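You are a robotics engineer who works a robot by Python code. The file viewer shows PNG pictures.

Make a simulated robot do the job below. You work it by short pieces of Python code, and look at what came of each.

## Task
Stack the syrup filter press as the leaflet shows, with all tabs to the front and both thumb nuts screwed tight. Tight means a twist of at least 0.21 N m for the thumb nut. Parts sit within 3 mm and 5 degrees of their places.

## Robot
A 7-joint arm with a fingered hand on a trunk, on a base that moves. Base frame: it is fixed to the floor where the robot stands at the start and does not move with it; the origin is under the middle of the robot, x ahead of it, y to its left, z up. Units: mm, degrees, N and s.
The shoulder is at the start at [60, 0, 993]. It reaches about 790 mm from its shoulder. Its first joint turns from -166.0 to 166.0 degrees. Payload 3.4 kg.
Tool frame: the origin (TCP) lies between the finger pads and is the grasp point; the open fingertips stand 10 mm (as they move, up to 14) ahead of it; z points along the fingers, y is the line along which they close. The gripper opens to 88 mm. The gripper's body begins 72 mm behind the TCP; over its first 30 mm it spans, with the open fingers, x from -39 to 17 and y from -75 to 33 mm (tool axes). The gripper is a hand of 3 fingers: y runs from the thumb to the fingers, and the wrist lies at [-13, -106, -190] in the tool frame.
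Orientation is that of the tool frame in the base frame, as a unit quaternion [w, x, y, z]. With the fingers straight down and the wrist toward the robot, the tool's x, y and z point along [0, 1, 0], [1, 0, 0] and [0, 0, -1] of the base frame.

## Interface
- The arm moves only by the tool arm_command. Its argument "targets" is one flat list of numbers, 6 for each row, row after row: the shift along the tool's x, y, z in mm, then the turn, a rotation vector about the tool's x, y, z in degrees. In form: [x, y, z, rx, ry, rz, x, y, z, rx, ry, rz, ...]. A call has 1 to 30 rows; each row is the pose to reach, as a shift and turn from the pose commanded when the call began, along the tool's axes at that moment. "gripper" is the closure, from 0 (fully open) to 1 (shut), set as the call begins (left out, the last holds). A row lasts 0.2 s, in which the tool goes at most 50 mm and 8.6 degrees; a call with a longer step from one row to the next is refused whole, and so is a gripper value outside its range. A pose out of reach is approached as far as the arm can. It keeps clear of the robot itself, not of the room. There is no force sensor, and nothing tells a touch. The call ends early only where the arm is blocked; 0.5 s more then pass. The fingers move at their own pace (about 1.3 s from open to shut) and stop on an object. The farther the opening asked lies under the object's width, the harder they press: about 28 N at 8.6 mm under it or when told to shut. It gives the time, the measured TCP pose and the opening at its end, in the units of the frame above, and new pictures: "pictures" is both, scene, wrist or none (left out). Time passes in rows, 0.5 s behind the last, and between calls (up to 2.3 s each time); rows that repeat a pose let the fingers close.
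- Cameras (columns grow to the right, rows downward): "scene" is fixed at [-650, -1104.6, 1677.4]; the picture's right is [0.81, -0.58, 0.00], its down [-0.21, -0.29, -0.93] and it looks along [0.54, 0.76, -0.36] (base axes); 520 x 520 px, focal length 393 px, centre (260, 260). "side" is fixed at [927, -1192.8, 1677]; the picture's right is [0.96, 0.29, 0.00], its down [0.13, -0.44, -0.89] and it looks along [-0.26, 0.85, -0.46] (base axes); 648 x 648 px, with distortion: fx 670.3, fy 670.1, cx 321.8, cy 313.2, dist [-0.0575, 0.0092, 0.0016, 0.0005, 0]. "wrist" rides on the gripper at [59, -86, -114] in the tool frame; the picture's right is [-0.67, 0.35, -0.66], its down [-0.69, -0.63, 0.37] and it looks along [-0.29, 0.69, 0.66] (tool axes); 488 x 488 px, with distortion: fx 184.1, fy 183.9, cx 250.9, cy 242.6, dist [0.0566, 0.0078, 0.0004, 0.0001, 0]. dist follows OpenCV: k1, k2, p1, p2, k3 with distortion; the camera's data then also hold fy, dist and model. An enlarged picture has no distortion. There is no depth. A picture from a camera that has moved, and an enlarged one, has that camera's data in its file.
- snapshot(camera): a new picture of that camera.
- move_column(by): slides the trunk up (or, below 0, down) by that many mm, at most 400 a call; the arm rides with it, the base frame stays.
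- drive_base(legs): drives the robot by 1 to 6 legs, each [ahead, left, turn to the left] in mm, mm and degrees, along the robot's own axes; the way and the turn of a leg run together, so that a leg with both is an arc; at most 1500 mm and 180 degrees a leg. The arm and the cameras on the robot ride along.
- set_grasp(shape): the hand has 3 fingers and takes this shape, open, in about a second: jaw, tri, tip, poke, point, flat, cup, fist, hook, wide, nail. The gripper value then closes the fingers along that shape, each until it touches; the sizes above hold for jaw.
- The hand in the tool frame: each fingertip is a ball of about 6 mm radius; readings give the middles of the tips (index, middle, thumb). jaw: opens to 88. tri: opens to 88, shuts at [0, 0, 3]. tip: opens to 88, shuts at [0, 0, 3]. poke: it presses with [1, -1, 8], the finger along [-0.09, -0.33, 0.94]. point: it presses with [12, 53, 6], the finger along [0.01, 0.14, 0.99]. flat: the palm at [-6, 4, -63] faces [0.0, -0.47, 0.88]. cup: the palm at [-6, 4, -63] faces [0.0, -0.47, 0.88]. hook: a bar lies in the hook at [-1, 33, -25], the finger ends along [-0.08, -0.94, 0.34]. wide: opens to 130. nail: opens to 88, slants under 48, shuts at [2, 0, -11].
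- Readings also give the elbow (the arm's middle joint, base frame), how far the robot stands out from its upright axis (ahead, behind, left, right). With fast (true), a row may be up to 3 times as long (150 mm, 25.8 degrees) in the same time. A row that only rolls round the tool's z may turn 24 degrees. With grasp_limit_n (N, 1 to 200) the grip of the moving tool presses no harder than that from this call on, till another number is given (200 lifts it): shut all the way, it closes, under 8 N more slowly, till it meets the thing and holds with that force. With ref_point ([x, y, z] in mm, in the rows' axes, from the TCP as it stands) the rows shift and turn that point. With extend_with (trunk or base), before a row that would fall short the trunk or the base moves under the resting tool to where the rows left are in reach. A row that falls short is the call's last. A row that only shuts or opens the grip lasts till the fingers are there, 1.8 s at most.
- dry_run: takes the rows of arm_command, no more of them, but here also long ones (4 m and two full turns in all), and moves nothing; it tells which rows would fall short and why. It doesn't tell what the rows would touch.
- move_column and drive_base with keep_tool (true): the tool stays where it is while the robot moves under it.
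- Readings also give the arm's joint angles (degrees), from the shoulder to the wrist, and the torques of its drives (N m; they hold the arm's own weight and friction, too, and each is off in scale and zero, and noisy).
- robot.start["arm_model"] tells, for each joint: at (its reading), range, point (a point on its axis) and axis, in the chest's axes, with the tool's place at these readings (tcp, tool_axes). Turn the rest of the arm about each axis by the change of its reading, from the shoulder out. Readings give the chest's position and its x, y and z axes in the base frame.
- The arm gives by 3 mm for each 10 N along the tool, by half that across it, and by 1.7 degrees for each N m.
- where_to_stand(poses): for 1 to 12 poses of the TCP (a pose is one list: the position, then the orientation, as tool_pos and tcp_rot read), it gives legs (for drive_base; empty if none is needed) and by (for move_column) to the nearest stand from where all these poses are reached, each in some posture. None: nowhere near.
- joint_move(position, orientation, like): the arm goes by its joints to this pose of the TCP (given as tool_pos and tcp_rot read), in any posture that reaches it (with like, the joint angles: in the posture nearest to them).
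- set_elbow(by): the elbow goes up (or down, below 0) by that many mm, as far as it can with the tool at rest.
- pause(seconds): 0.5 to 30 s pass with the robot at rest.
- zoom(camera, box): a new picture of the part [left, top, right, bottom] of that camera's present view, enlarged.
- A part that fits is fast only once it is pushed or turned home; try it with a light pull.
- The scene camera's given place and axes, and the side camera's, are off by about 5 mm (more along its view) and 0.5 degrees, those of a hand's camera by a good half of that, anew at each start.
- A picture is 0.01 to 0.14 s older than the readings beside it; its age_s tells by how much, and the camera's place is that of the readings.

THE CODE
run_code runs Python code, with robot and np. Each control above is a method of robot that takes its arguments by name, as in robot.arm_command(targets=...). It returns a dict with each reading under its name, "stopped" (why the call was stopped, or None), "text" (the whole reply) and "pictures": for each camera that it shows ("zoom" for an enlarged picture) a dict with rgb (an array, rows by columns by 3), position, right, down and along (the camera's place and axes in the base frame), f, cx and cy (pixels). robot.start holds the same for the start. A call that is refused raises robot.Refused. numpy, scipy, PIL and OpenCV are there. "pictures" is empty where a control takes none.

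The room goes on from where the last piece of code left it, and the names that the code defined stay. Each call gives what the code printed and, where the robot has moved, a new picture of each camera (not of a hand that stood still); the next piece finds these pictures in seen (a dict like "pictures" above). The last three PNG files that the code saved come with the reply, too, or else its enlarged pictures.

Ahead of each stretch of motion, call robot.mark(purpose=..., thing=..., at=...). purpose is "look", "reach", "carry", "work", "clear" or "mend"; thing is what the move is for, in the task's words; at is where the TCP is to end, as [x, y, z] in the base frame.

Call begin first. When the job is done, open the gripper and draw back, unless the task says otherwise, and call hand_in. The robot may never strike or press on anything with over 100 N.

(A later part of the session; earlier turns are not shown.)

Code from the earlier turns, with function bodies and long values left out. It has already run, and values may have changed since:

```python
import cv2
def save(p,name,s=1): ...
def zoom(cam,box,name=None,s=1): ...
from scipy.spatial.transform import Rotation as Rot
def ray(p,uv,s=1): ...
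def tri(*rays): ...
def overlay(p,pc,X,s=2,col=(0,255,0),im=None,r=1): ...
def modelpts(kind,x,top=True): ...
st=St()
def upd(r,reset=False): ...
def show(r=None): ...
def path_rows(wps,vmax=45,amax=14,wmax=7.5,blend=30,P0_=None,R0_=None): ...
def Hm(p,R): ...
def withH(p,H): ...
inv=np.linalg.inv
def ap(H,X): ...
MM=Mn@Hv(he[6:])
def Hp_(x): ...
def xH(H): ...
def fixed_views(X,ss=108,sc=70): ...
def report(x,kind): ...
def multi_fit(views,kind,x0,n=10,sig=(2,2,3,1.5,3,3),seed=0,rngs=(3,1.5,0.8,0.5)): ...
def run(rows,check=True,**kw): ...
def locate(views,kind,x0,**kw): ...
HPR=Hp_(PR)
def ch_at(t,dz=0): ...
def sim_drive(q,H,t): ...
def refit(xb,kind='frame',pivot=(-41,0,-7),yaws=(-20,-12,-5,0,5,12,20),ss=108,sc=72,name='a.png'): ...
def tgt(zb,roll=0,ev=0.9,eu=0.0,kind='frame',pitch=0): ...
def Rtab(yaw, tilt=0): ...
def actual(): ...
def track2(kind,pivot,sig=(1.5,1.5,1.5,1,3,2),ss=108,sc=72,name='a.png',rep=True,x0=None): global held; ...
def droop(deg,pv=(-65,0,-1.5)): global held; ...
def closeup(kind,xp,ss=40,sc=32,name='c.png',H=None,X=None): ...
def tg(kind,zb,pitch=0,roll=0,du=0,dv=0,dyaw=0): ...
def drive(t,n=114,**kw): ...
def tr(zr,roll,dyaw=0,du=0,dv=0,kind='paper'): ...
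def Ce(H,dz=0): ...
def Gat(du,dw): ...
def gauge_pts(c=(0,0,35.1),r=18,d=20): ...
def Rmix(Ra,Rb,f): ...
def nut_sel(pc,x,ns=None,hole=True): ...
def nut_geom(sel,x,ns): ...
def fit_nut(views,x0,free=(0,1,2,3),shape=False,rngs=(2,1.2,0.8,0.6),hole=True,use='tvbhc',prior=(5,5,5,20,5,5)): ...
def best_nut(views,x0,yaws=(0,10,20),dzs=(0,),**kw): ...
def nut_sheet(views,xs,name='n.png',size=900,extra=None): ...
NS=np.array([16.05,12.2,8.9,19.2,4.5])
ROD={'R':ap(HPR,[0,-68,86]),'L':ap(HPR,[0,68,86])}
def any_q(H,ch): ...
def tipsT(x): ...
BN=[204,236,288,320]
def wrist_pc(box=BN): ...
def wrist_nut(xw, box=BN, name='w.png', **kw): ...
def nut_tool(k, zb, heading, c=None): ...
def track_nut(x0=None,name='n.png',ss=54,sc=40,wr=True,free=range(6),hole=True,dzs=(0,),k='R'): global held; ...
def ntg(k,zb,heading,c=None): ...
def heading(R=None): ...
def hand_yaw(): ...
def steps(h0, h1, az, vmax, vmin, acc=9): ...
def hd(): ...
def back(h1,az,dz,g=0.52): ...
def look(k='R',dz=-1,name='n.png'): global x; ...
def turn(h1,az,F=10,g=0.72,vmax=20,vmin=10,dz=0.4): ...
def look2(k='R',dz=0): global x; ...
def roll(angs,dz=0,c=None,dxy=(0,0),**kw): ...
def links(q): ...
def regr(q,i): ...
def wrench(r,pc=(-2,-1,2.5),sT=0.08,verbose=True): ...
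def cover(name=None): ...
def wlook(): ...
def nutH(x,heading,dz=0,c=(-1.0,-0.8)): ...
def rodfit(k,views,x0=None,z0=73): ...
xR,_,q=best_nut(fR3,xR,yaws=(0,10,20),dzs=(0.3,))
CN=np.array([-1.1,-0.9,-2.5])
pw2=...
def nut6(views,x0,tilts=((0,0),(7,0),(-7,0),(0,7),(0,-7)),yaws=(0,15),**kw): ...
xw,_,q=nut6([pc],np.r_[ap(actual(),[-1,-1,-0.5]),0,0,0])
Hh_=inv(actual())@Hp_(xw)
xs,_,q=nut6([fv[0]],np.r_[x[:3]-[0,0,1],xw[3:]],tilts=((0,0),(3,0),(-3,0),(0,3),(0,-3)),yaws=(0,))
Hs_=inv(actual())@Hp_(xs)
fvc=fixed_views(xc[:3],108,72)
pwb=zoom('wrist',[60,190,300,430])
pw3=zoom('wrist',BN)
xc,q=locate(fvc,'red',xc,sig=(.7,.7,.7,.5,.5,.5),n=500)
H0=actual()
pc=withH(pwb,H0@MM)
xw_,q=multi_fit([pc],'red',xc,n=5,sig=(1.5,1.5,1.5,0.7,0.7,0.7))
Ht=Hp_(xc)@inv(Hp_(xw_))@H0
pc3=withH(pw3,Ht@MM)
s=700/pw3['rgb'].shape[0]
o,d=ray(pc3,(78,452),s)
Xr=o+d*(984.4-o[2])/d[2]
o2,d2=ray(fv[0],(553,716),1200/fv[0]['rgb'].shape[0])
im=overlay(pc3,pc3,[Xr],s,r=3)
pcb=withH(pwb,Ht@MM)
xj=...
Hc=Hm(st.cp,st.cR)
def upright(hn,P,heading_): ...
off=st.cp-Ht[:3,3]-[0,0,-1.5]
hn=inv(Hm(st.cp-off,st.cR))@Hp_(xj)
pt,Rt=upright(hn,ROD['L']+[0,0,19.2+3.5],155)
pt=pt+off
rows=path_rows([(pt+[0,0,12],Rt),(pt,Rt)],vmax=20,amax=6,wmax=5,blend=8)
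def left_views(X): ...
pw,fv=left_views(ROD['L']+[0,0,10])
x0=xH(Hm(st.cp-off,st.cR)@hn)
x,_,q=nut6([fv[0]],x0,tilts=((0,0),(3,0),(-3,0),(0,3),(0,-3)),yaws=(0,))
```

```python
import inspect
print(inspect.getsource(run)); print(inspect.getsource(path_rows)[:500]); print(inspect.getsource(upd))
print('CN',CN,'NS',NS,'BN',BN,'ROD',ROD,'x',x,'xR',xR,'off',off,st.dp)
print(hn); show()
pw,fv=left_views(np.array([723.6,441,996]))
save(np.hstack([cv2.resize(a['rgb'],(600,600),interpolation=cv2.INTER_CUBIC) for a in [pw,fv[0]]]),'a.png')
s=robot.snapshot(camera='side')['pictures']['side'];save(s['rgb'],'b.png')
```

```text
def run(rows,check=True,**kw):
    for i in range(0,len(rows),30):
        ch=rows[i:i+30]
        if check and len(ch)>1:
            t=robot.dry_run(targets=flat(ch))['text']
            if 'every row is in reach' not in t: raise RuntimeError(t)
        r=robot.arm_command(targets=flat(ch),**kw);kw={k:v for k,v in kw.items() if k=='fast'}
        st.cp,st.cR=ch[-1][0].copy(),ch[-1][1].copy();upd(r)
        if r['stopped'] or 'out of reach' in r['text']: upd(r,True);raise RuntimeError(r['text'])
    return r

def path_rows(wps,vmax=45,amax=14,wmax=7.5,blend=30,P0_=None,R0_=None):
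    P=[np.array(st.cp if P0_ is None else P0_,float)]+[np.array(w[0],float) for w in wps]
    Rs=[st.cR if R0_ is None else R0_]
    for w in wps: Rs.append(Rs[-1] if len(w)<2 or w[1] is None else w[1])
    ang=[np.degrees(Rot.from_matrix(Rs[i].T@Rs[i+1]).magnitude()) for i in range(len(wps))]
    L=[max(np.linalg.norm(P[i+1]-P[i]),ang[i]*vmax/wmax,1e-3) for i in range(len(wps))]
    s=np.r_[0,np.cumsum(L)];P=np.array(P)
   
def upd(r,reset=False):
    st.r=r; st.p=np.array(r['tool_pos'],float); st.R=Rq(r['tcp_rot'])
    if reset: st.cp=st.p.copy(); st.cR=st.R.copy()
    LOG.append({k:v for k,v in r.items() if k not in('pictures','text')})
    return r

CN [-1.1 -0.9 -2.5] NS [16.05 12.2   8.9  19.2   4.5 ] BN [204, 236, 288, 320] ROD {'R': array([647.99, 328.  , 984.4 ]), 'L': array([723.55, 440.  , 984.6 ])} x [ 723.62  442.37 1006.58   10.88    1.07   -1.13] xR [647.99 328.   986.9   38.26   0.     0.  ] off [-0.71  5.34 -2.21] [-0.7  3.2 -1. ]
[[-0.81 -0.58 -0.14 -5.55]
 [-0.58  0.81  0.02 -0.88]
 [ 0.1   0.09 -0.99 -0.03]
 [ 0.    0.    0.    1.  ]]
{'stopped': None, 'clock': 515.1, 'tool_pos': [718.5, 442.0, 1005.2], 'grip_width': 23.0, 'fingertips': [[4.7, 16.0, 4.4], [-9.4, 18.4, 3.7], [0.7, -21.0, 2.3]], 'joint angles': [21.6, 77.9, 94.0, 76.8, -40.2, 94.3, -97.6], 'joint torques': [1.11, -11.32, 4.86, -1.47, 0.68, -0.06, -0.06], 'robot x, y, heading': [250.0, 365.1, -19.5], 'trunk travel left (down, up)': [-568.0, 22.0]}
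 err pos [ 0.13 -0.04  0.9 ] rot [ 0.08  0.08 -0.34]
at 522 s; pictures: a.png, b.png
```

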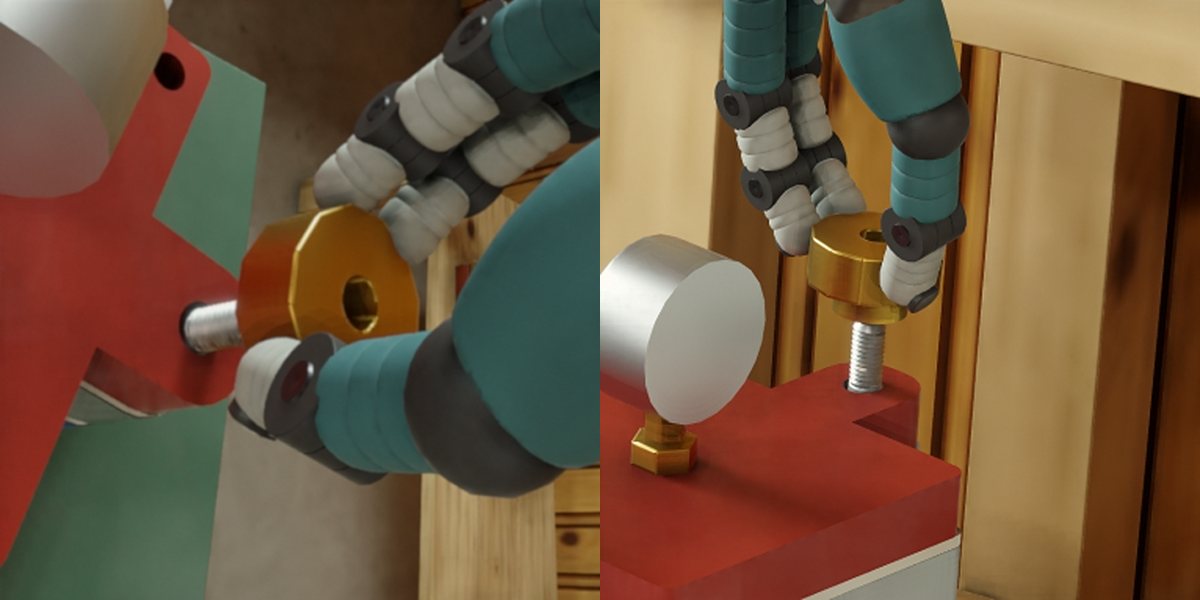

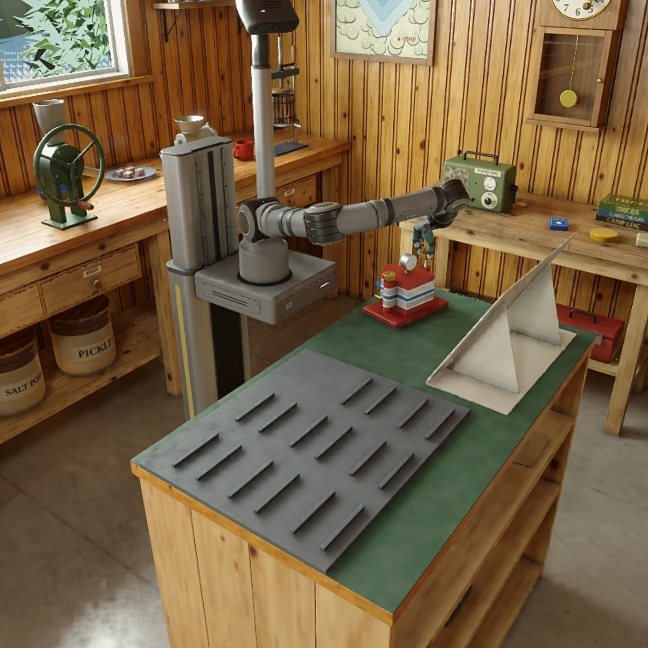

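```python
robot.mark(purpose='carry',thing='thumb nut 2',at=[718.4,441.5,997])
P=st.cp.copy();R=st.cR.copy()
r=run([(P+[0,-0.5,-1.5],R),(P+[0,-0.5,-3.5],R),(P+[0,-0.5,-5.5],R),(P+[0,-0.5,-7],R)]);show();wrench(r)
pw,fv=left_views(np.array([723.6,441,992]))
x0=np.array([723.55,440.5,999.6,x[3],0,0])
x,_,q=nut6(fv[:1],x0,tilts=((0,0),(4,0),(-4,0),(0,4),(0,-4)),yaws=(0,));print(x,q)
save(np.hstack([cv2.resize(a['rgb'],(600,600),interpolation=cv2.INTER_CUBIC) for a in [pw,fv[0]]]),'a.png')
nut_sheet(fv[:1],[x],'n.png')
```

```text
{'stopped': None, 'clock': 524.0, 'tool_pos': [718.0, 440.8, 997.9], 'grip_width': 22.6, 'fingertips': [[4.8, 17.7, 4.4], [-9.4, 18.4, 3.7], [-0.1, -18.6, 2.5]], 'joint angles': [22.0, 78.4, 93.4, 77.5, -40.6, 93.5, -98.0], 'joint torques': [0.93, -11.19, 4.44, -1.44, 0.52, 0.03, -0.02], 'robot x, y, heading': [250.0, 365.1, -19.5], 'trunk travel left (down, up)': [-568.0, 22.0]}
 err pos [-0.37 -0.74  0.6 ] rot [ 0.07  0.09 -0.39]
524.0 w 22.6 F [-0.1 -0.  -0.2] T [-0.04  0.03 -0.01] sd Tz 0.05 res [-0.8 -1.8 -0.5 -1.6  0.3  0.3 -0.1]
[723.34 441.98 999.19  14.84  -6.27  -6.96] [(26, 82)]
at 526 s; pictures: scene, wrist, side, a.png, n.png
```

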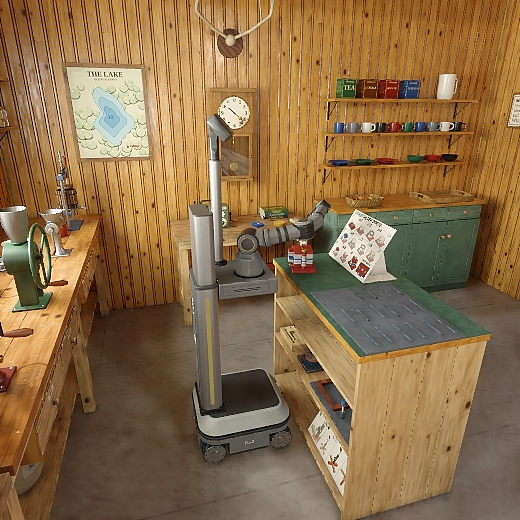

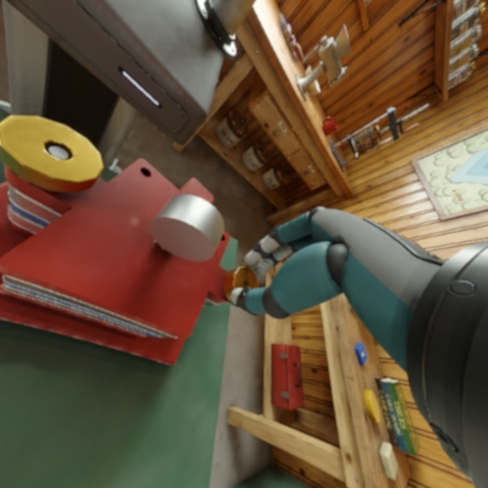

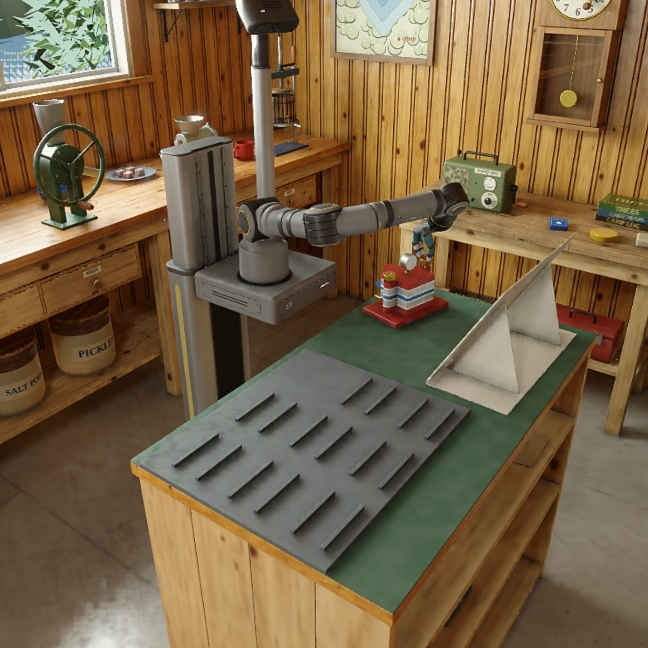

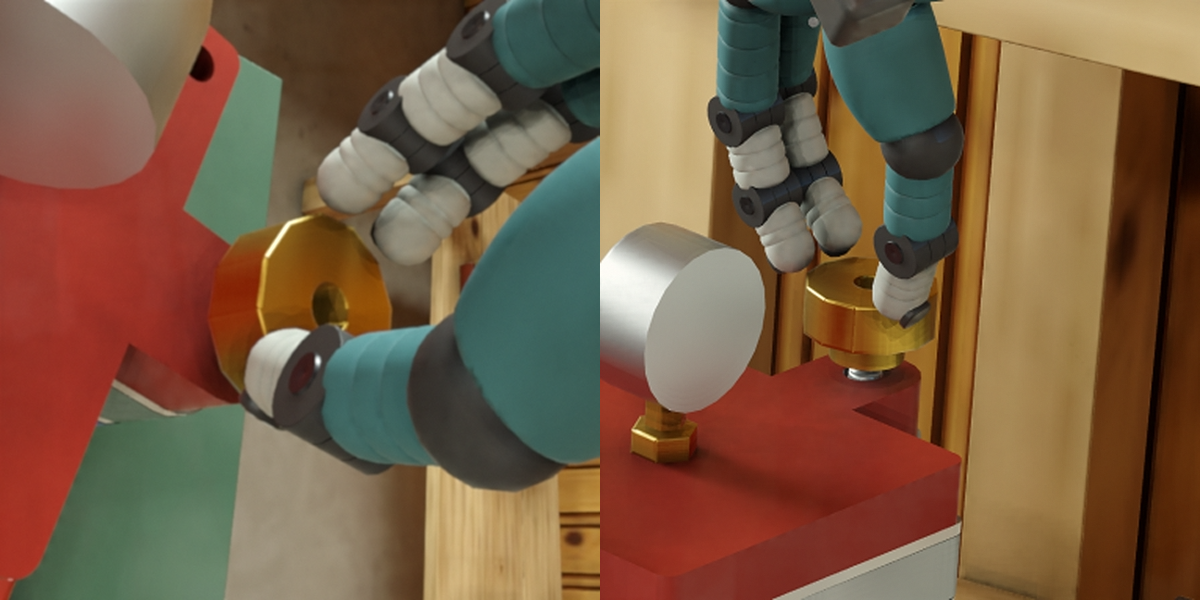

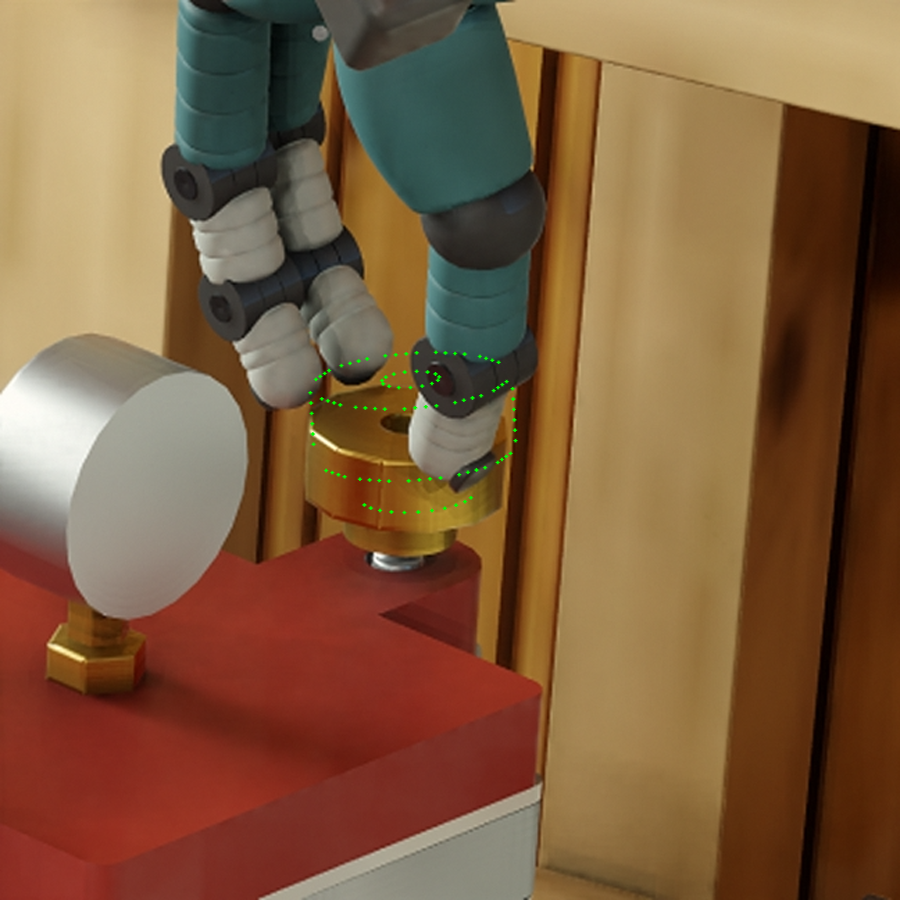

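```python
x0=np.array([723.55,440.0,993,x[3],0,0])
fvv=fixed_views(x0[:3]+[0,0,-6],54,40)
x,_,q=best_nut(fvv[:1],x0,dzs=(-1,1),free=range(6),prior=(2,1,5,20,3,3),rngs=(3,2,1.2,0.8,0.6));print(x,q,x[2]-NS[3]-HPR[2,3])
nut_sheet(fvv,[x],'n.png')
xw,q,pcw=wrist_nut(x,box=[184,226,298,340],free=range(6),prior=(2,2,2,20,3,3));print(xw,q,tipsT(xw))
print(st.cp,actual()[:3,3],heading(),hd())
```

```text
[723.89 440.   992.49  12.43  -0.1    0.27] [(58, 82)] 74.89885274196638
[723.67 439.45 993.03   8.29  -0.73  -0.76] [(48, 67)] [-3.95 -2.34  6.45]
[718.37 441.54 997.3 ] [718.7 437.6 998.9] 155.06255307193766 155.06255307193766
at 532 s; pictures: n.png, w.png
```

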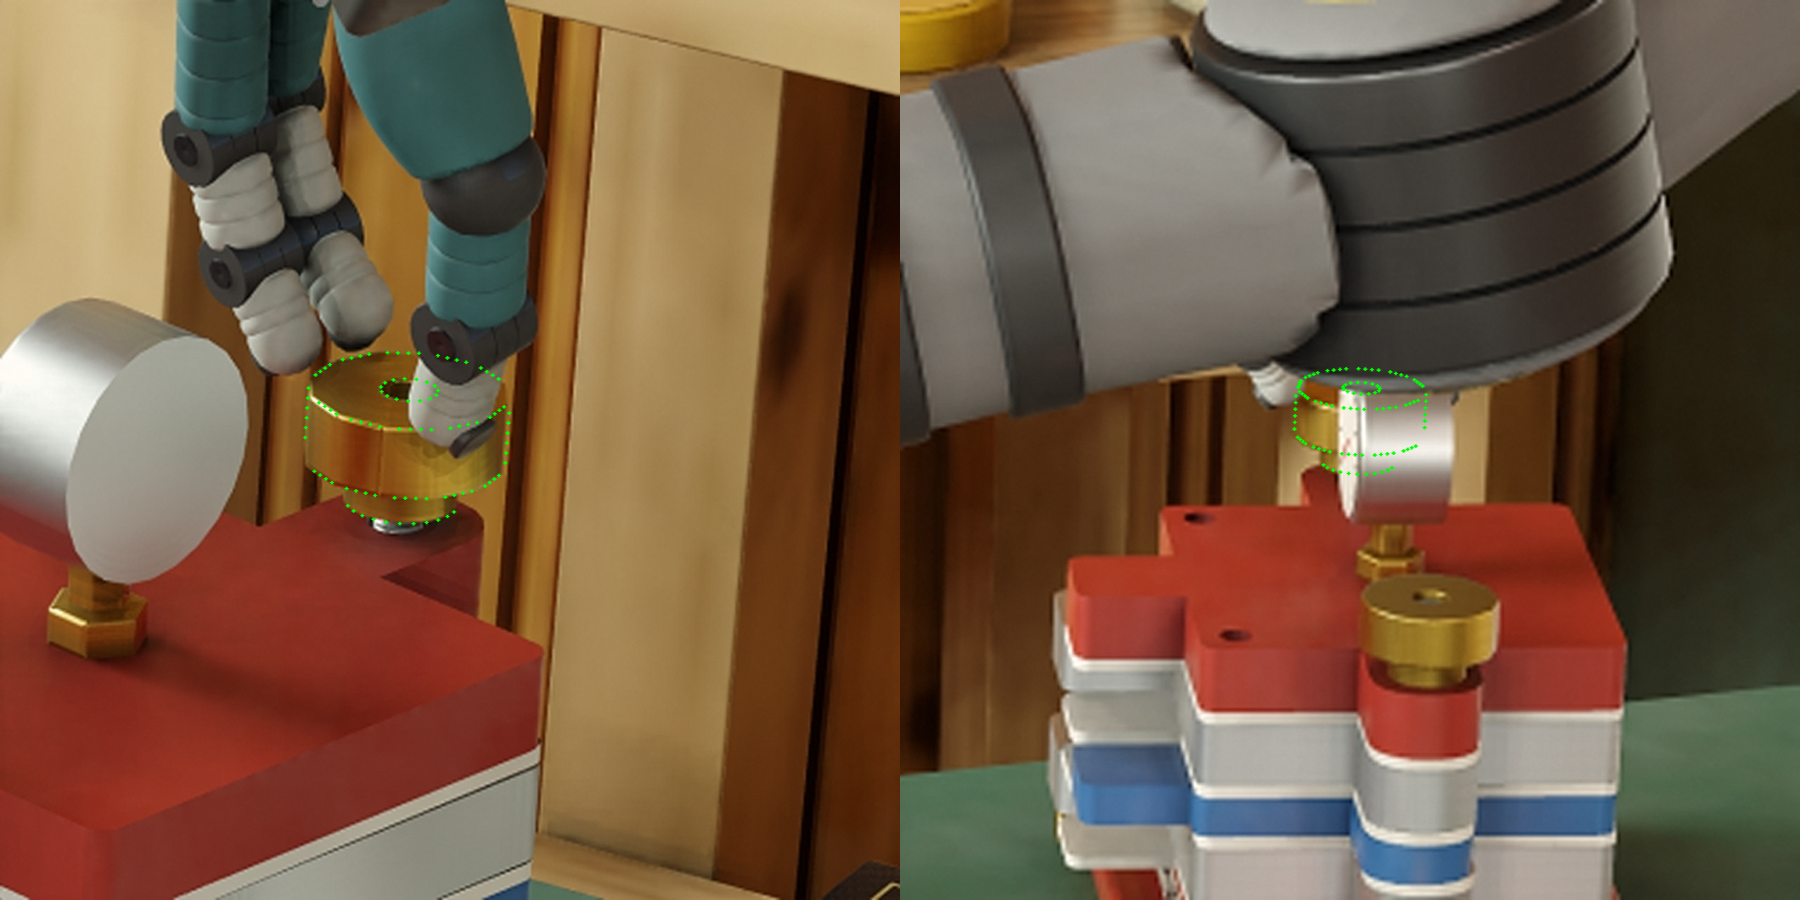

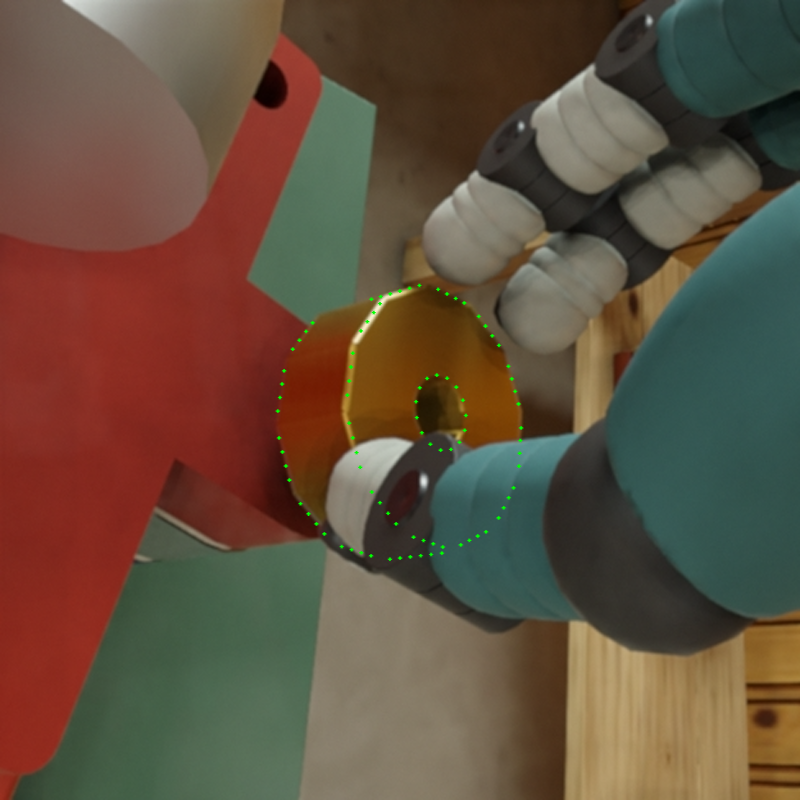

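```python
ROD['L'][:2]=[723.8,439.9]
Pn=st.cp+st.cR@tipsT(xw)+[0,0,-0.3]
R=Rtab(172);CN[:]=[-0.8,-0.9,-2.5]
Pt=Pn+[0,0,-3.5]-R@[CN[0],CN[1],0]
print(Pn,Pt)
robot.mark(purpose='reach',thing='thumb nut 2',at=[float(v) for v in Pt])
rows=[(st.cp.copy(),st.cR.copy())]+path_rows([(Pt+[0,0,4],Rmix(st.cR,R,0.7) if False else R),(Pt,R)],vmax=8,amax=4,wmax=7,blend=3)
print(len(rows))
r=run(rows,gripper=0.52);show()
xw,q,pcw=wrist_nut(x,free=(0,1,2,3));print(xw,q,tipsT(xw))
s=steps(172,-115,32,20,10);print(len(s))
t=[]
for a in s:t+=[0,0,0.4,0,0,float(a)]
print(robot.dry_run(targets=t)['text'])
```

```text
[723.34 443.41 991.13] [722.17 443.12 987.63]
6
{'stopped': None, 'clock': 535.0, 'tool_pos': [722.7, 443.4, 988.4], 'grip_width': 39.4, 'fingertips': [[5.6, 26.9, 4.1], [-8.8, 26.7, 3.4], [0.5, -28.5, 3.0]], 'joint angles': [7.1, 76.1, 85.6, 61.4, -41.6, 109.0, -111.4], 'joint torques': [1.2, -12.74, 3.84, -1.7, 0.41, 0.23, 0.05], 'robot x, y, heading': [250.0, 365.1, -19.5], 'trunk travel left (down, up)': [-568.0, 22.0]}
 err pos [0.53 0.28 0.77] rot [-0.12  0.2   0.01]
[725.21 441.35 992.29  38.79  -0.1    0.27] [(52, 71)] [-1.84 -1.07 -2.9 ]
19
every row is in reach
fingertips at the last pose, as now bent (base frame): [[706.0, 421.0, 984.0], [696.0, 430.0, 985.0], [741.0, 463.0, 985.0]]
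at 537 s; pictures: scene, wrist, side, w.png
```

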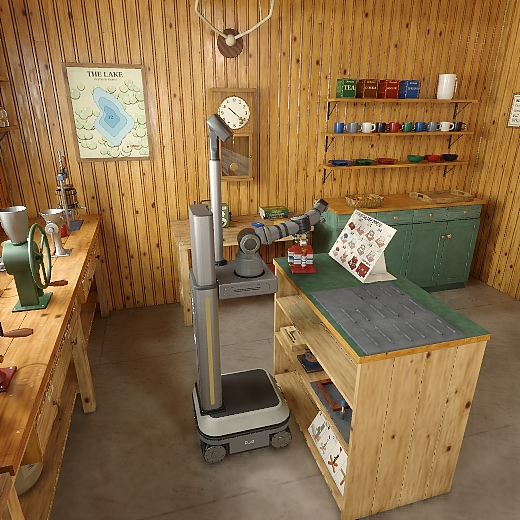

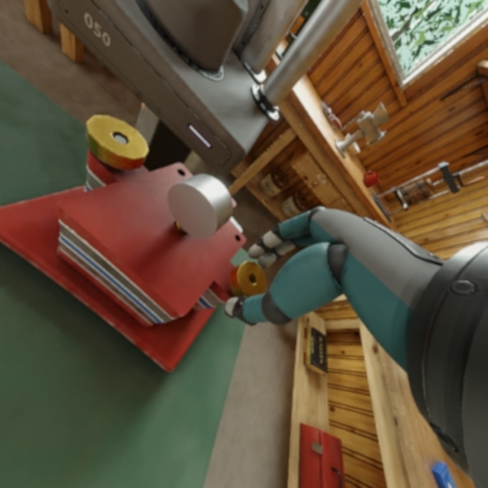

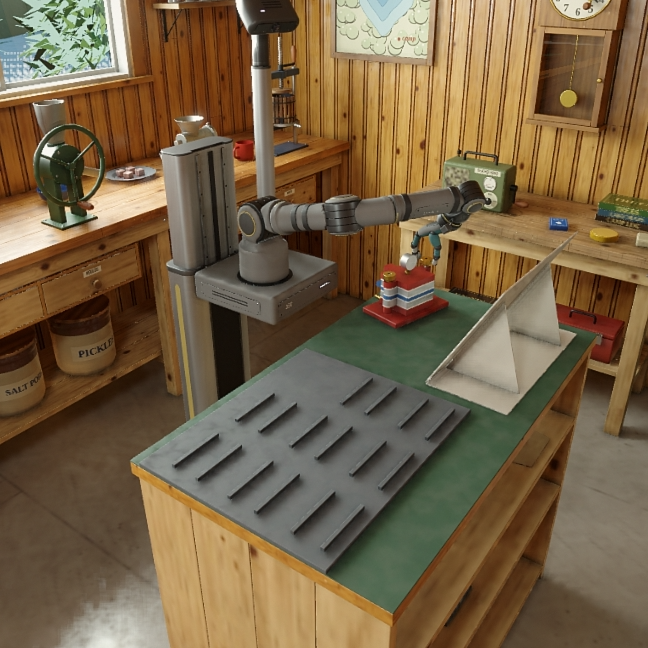

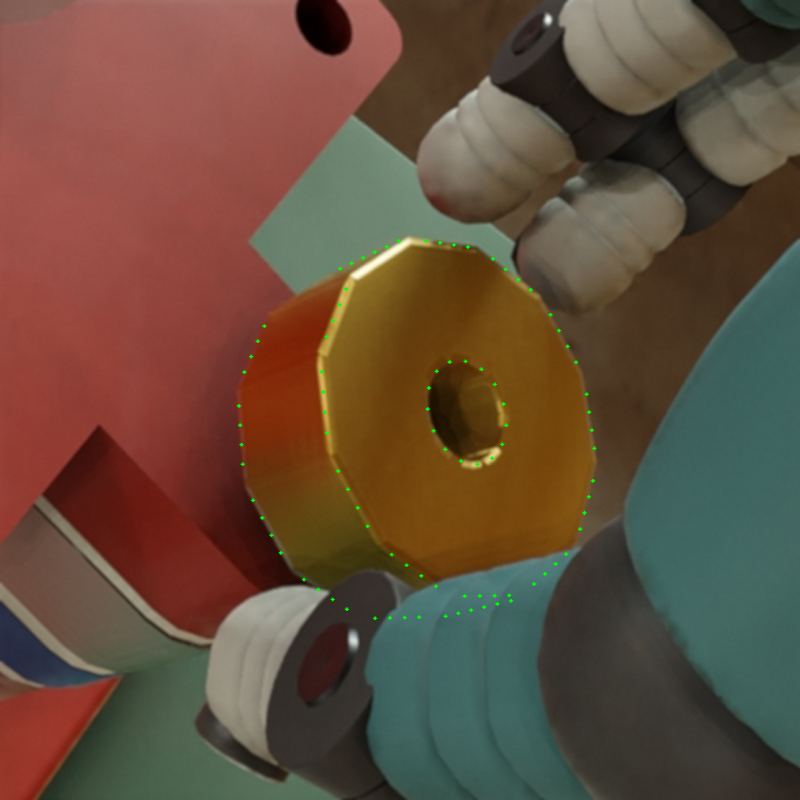

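```python
robot.mark(purpose='work',thing='thumb nut 2',at=[723.5,443,987])
r=roll(np.r_[0,steps(hd(),-115,32,20,10)],dz=0.9,dxy=(-1.0,-0.1),gripper=0.72,grasp_limit_n=10);show();wrench(r)
WL=[]
x=np.array([723.8,439.9,992.5,x[3],0,0])
look2('L',-1)
```

```text
{'stopped': None, 'clock': 543.1, 'tool_pos': [723.6, 443.2, 988.6], 'grip_width': 25.9, 'fingertips': [[5.2, 17.5, 4.3], [-8.7, 19.5, 2.2], [-0.1, -21.2, 2.1]], 'joint angles': [-30.6, 48.2, 18.2, 62.3, -25.3, 107.2, 162.6], 'joint torques': [2.09, -13.62, 0.78, -4.61, -0.67, 0.73, 0.15], 'robot x, y, heading': [250.0, 365.1, -19.5], 'trunk travel left (down, up)': [-568.0, 22.0]}
 err pos [-0.23  0.15  1.87] rot [-0.57  0.11 -0.22]
543.1 w 25.9 F [-1.1 -0.9  0.8] T [ 0.   -0.12 -0.02] sd Tz 0.04 res [-3.5  0.4 -3.1 -2.3  1.3  0.1 -0.9]
543.1 nut [723.59 441.02 991.16  31.99   0.     0.  ] [(64, 78), (19, 86)] underside off rod [-2.08 -1.2  73.56] vs expected [-0.21  1.12 -0.34 19.56  0.    0.  ]
wrist [(50, 71)] [-1.09 -1.65 -3.43] in hand 14.4 nut yaw 29.8 heading -115.0
at 547 s; pictures: scene, wrist, side, n.png, w.png
```

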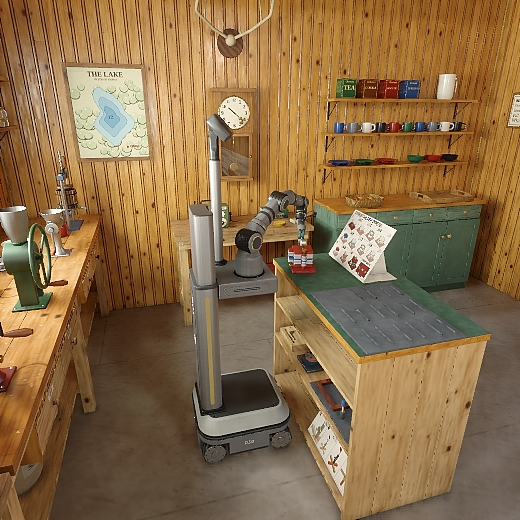

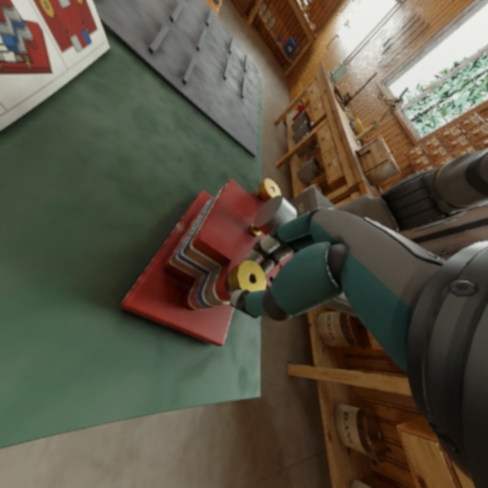

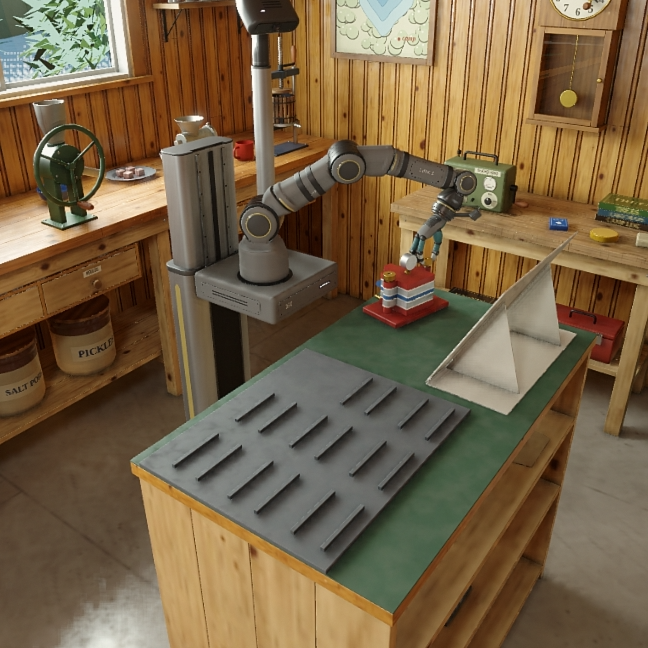

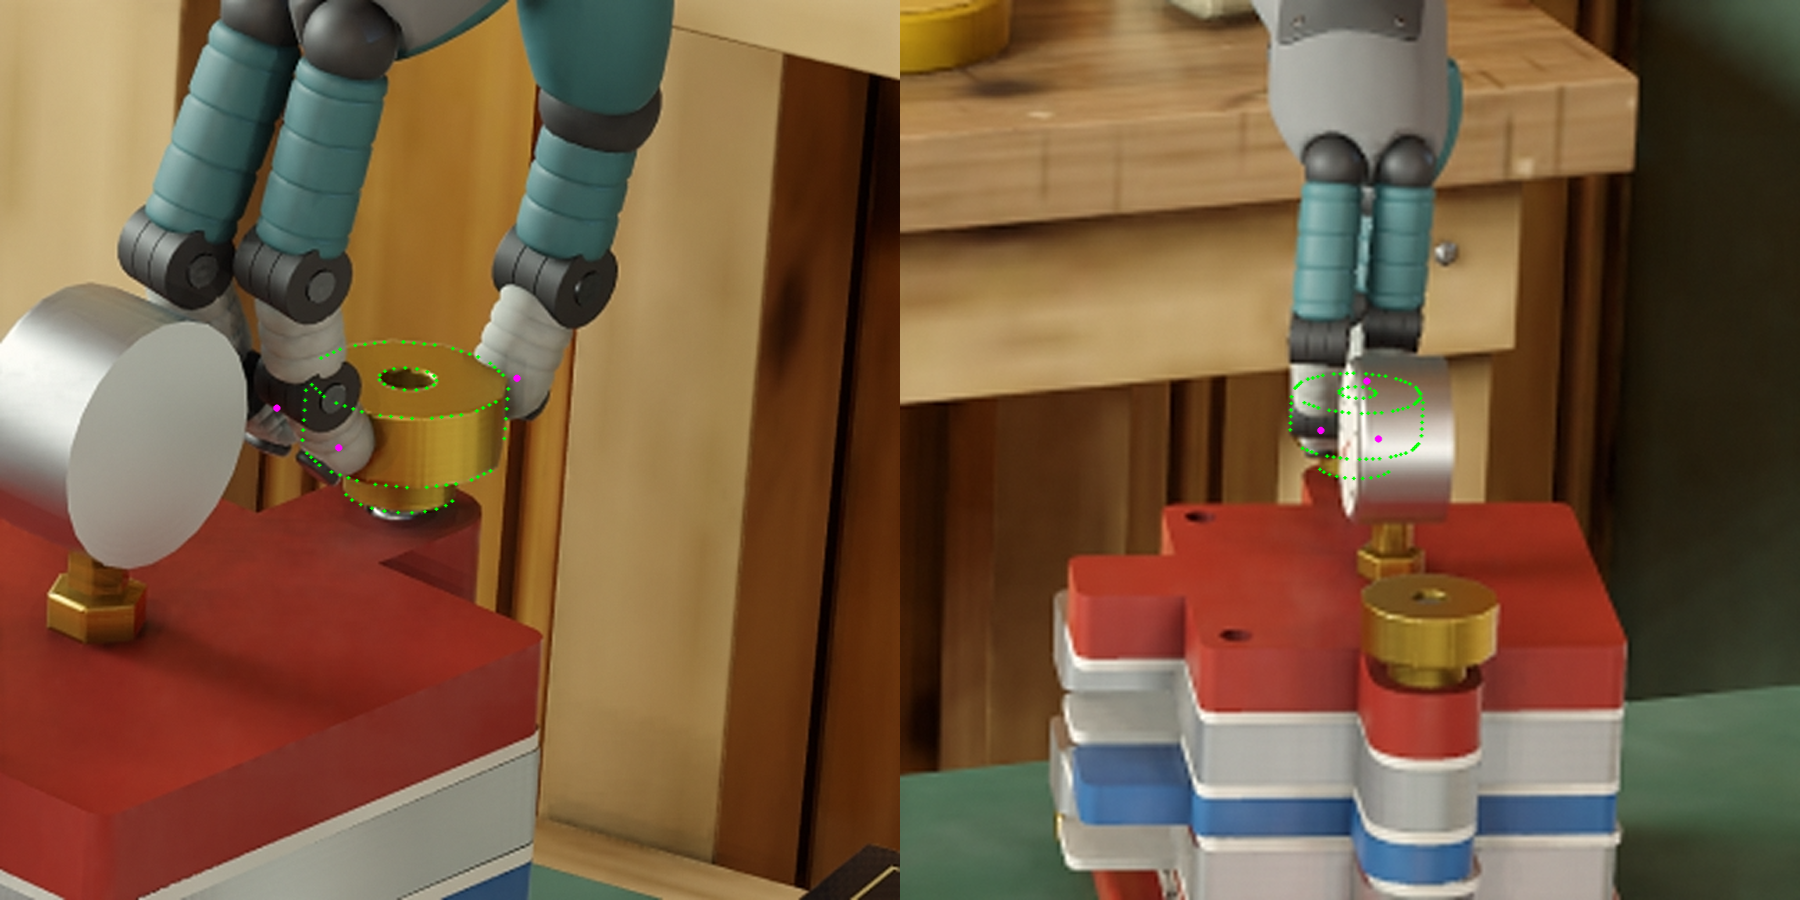

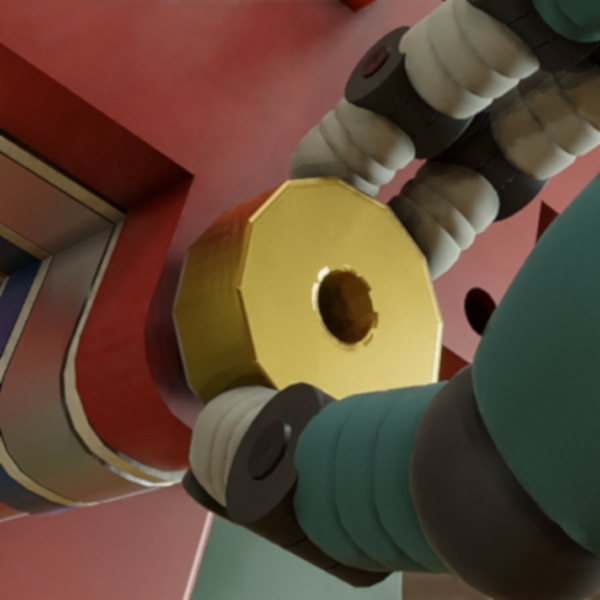

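```python
r=back(172,32,0.7);wrench(r)
xw,q,pcw=wrist_nut(x,name=None);print(tipsT(xw),q)
d=tipsT(xw);assert abs(d[0]+0.8)<2 and abs(d[1]+0.9)<2.5
r=turn(-115,32,dz=0.4);show();wrench(r)
look2('L',-1)
```

```text
555.8 w 40.8 F [-0.4 -0.5 -0.3] T [-0.   -0.02 -0.  ] sd Tz 0.05 res [ 0.3 -0.4 -0.1  0.3  0.1 -0.2 -0.1]
[-0.53 -0.52 -3.93] [(56, 71)]
{'stopped': None, 'clock': 563.2, 'tool_pos': [724.3, 444.4, 987.7], 'grip_width': 27.0, 'fingertips': [[5.0, 17.5, 3.7], [-9.3, 18.7, 3.4], [0.4, -20.0, 1.4]], 'joint angles': [-36.7, 47.2, 7.1, 62.1, -18.9, 105.6, 158.9], 'joint torques': [1.43, -13.25, 0.65, -4.18, -0.18, 0.99, 0.0], 'robot x, y, heading': [250.0, 365.1, -19.5], 'trunk travel left (down, up)': [-568.0, 22.0]}
 err pos [0.47 1.35 2.07] rot [-0.15 -0.06 -0.43]
563.2 w 27.0 F [ 1.  -2.2 -0. ] T [-0.03  0.   -0.02] sd Tz 0.04 res [-2.6  1.6 -1.6 -1.3  0.3  0.3 -0.2]
563.2 nut [723.53 440.62 990.37  39.65   0.     0.  ] [(57, 78), (23, 82)] underside off rod [-1.93 -1.57 72.78] vs expected [-0.27  0.72  0.22  7.66  0.    0.  ]
wrist [(49, 67)] [-1.73 -1.09 -2.65] in hand 26.6 nut yaw 11.9 heading -115.0
at 567 s; pictures: scene, wrist, side, n.png, w.png
```

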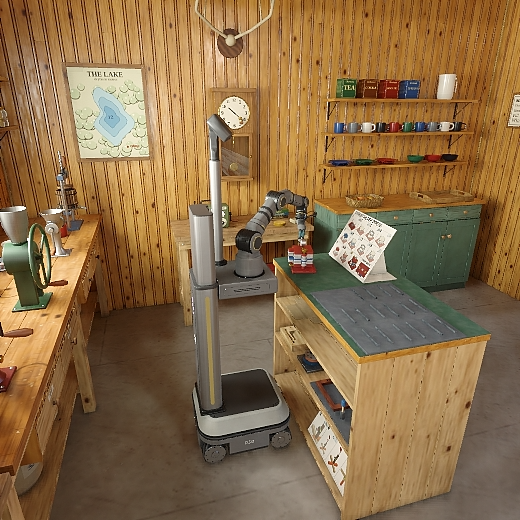

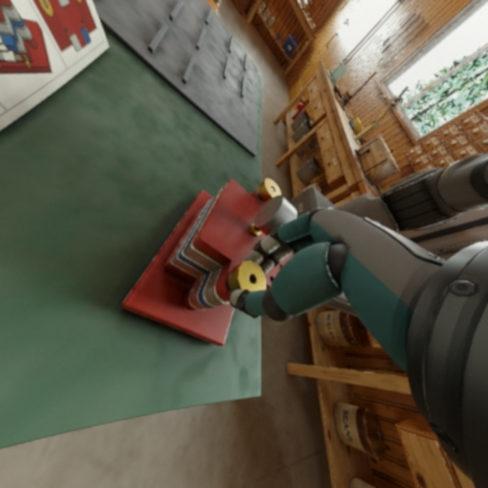

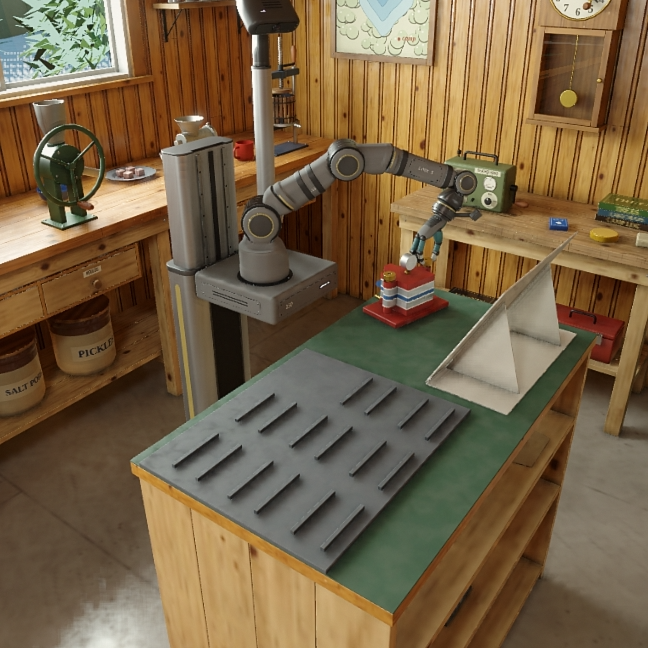

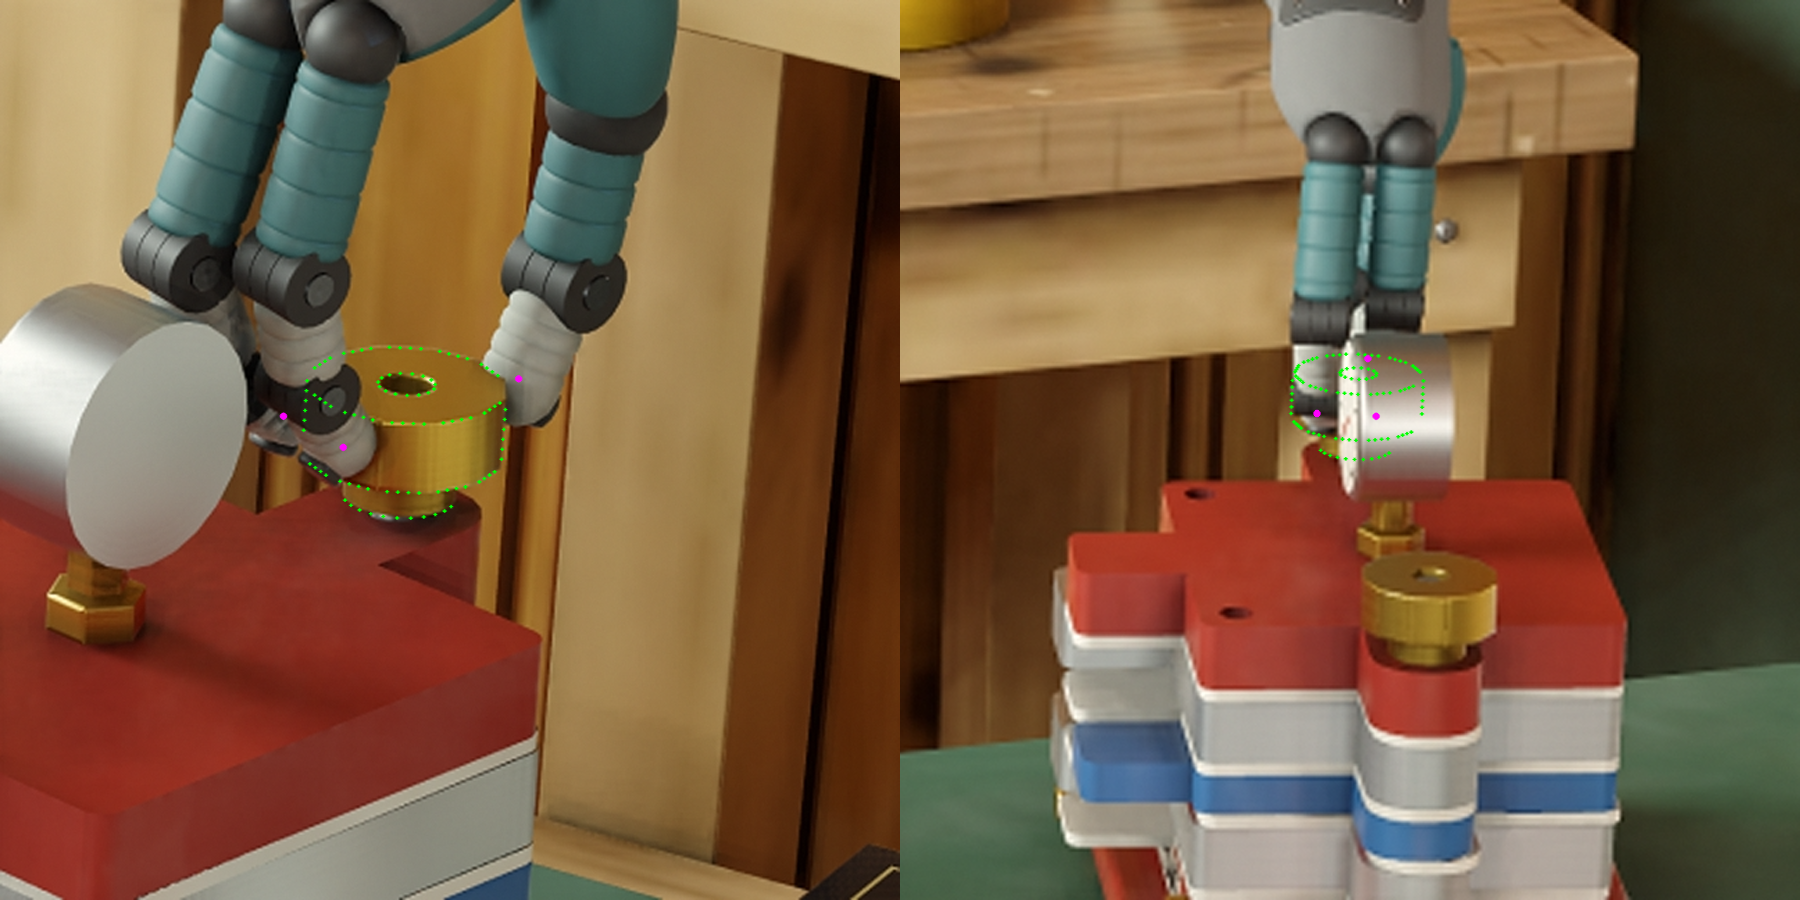

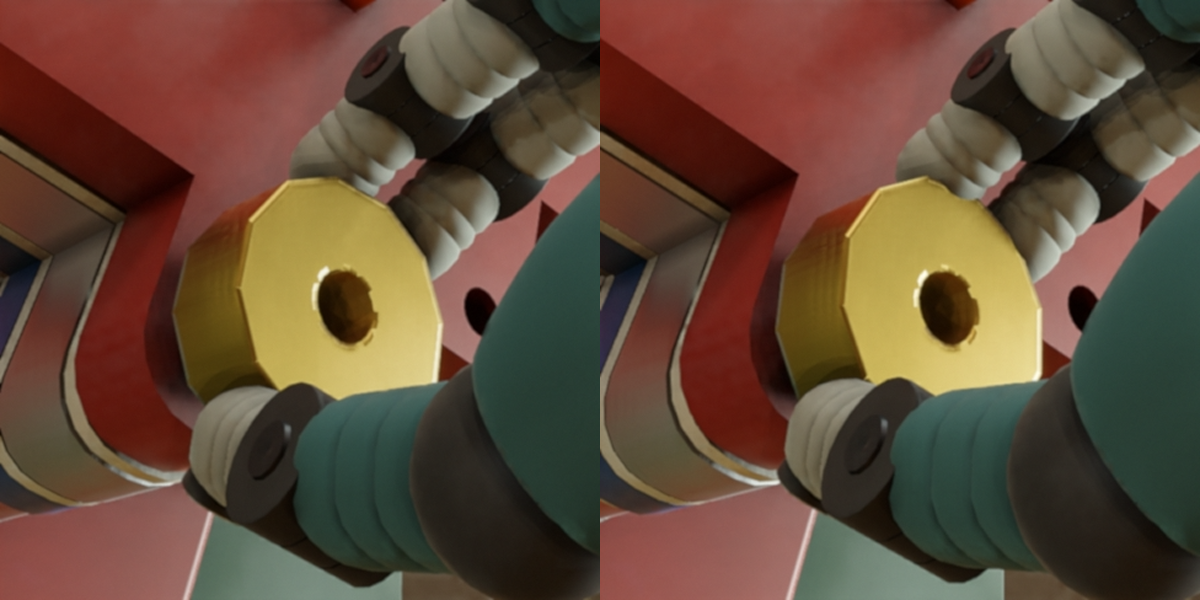

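```python
r=back(172,32,0.7)
xw,q,pcw=wrist_nut(x,name=None);print(tipsT(xw),q)
d=tipsT(xw);assert abs(d[0]+0.8)<2 and abs(d[1]+0.9)<2.5
r=turn(-115,32,dz=0.4);show();wrench(r)
look2('L',-1)
```

```text
[-0.64 -0.36 -4.19] [(53, 71)]
{'stopped': None, 'clock': 583.5, 'tool_pos': [723.0, 443.3, 986.1], 'grip_width': 24.1, 'fingertips': [[5.9, 15.4, 3.1], [-10.0, 17.4, 3.8], [1.3, -18.6, 2.5]], 'joint angles': [-38.9, 47.3, 3.2, 62.1, -16.7, 105.1, 157.3], 'joint torques': [0.76, -12.57, 0.68, -4.76, -0.03, 0.8, -0.08], 'robot x, y, heading': [250.0, 365.1, -19.5], 'trunk travel left (down, up)': [-568.0, 22.0]}
 err pos [-0.83  0.25  1.57] rot [-0.23  0.34 -0.33]
583.5 w 24.1 F [ 1.  -0.9 -0.1] T [-0.03  0.07 -0.01] sd Tz 0.04 res [-0.9  0.  -0.   0.4 -0.3 -0.   0.3]
583.5 nut [723.94 440.77 989.47  35.73   0.     0.  ] [(65, 78), (19, 82)] underside off rod [-1.65 -1.22 71.88] vs expected [ 0.14  0.87  0.1  -3.93  0.    0.  ]
wrist [(45, 71)] [-1.46 -1.77 -4.26] in hand 5.5 nut yaw 20.9 heading -115.0
at 588 s; pictures: scene, wrist, side, n.png, w.png
```

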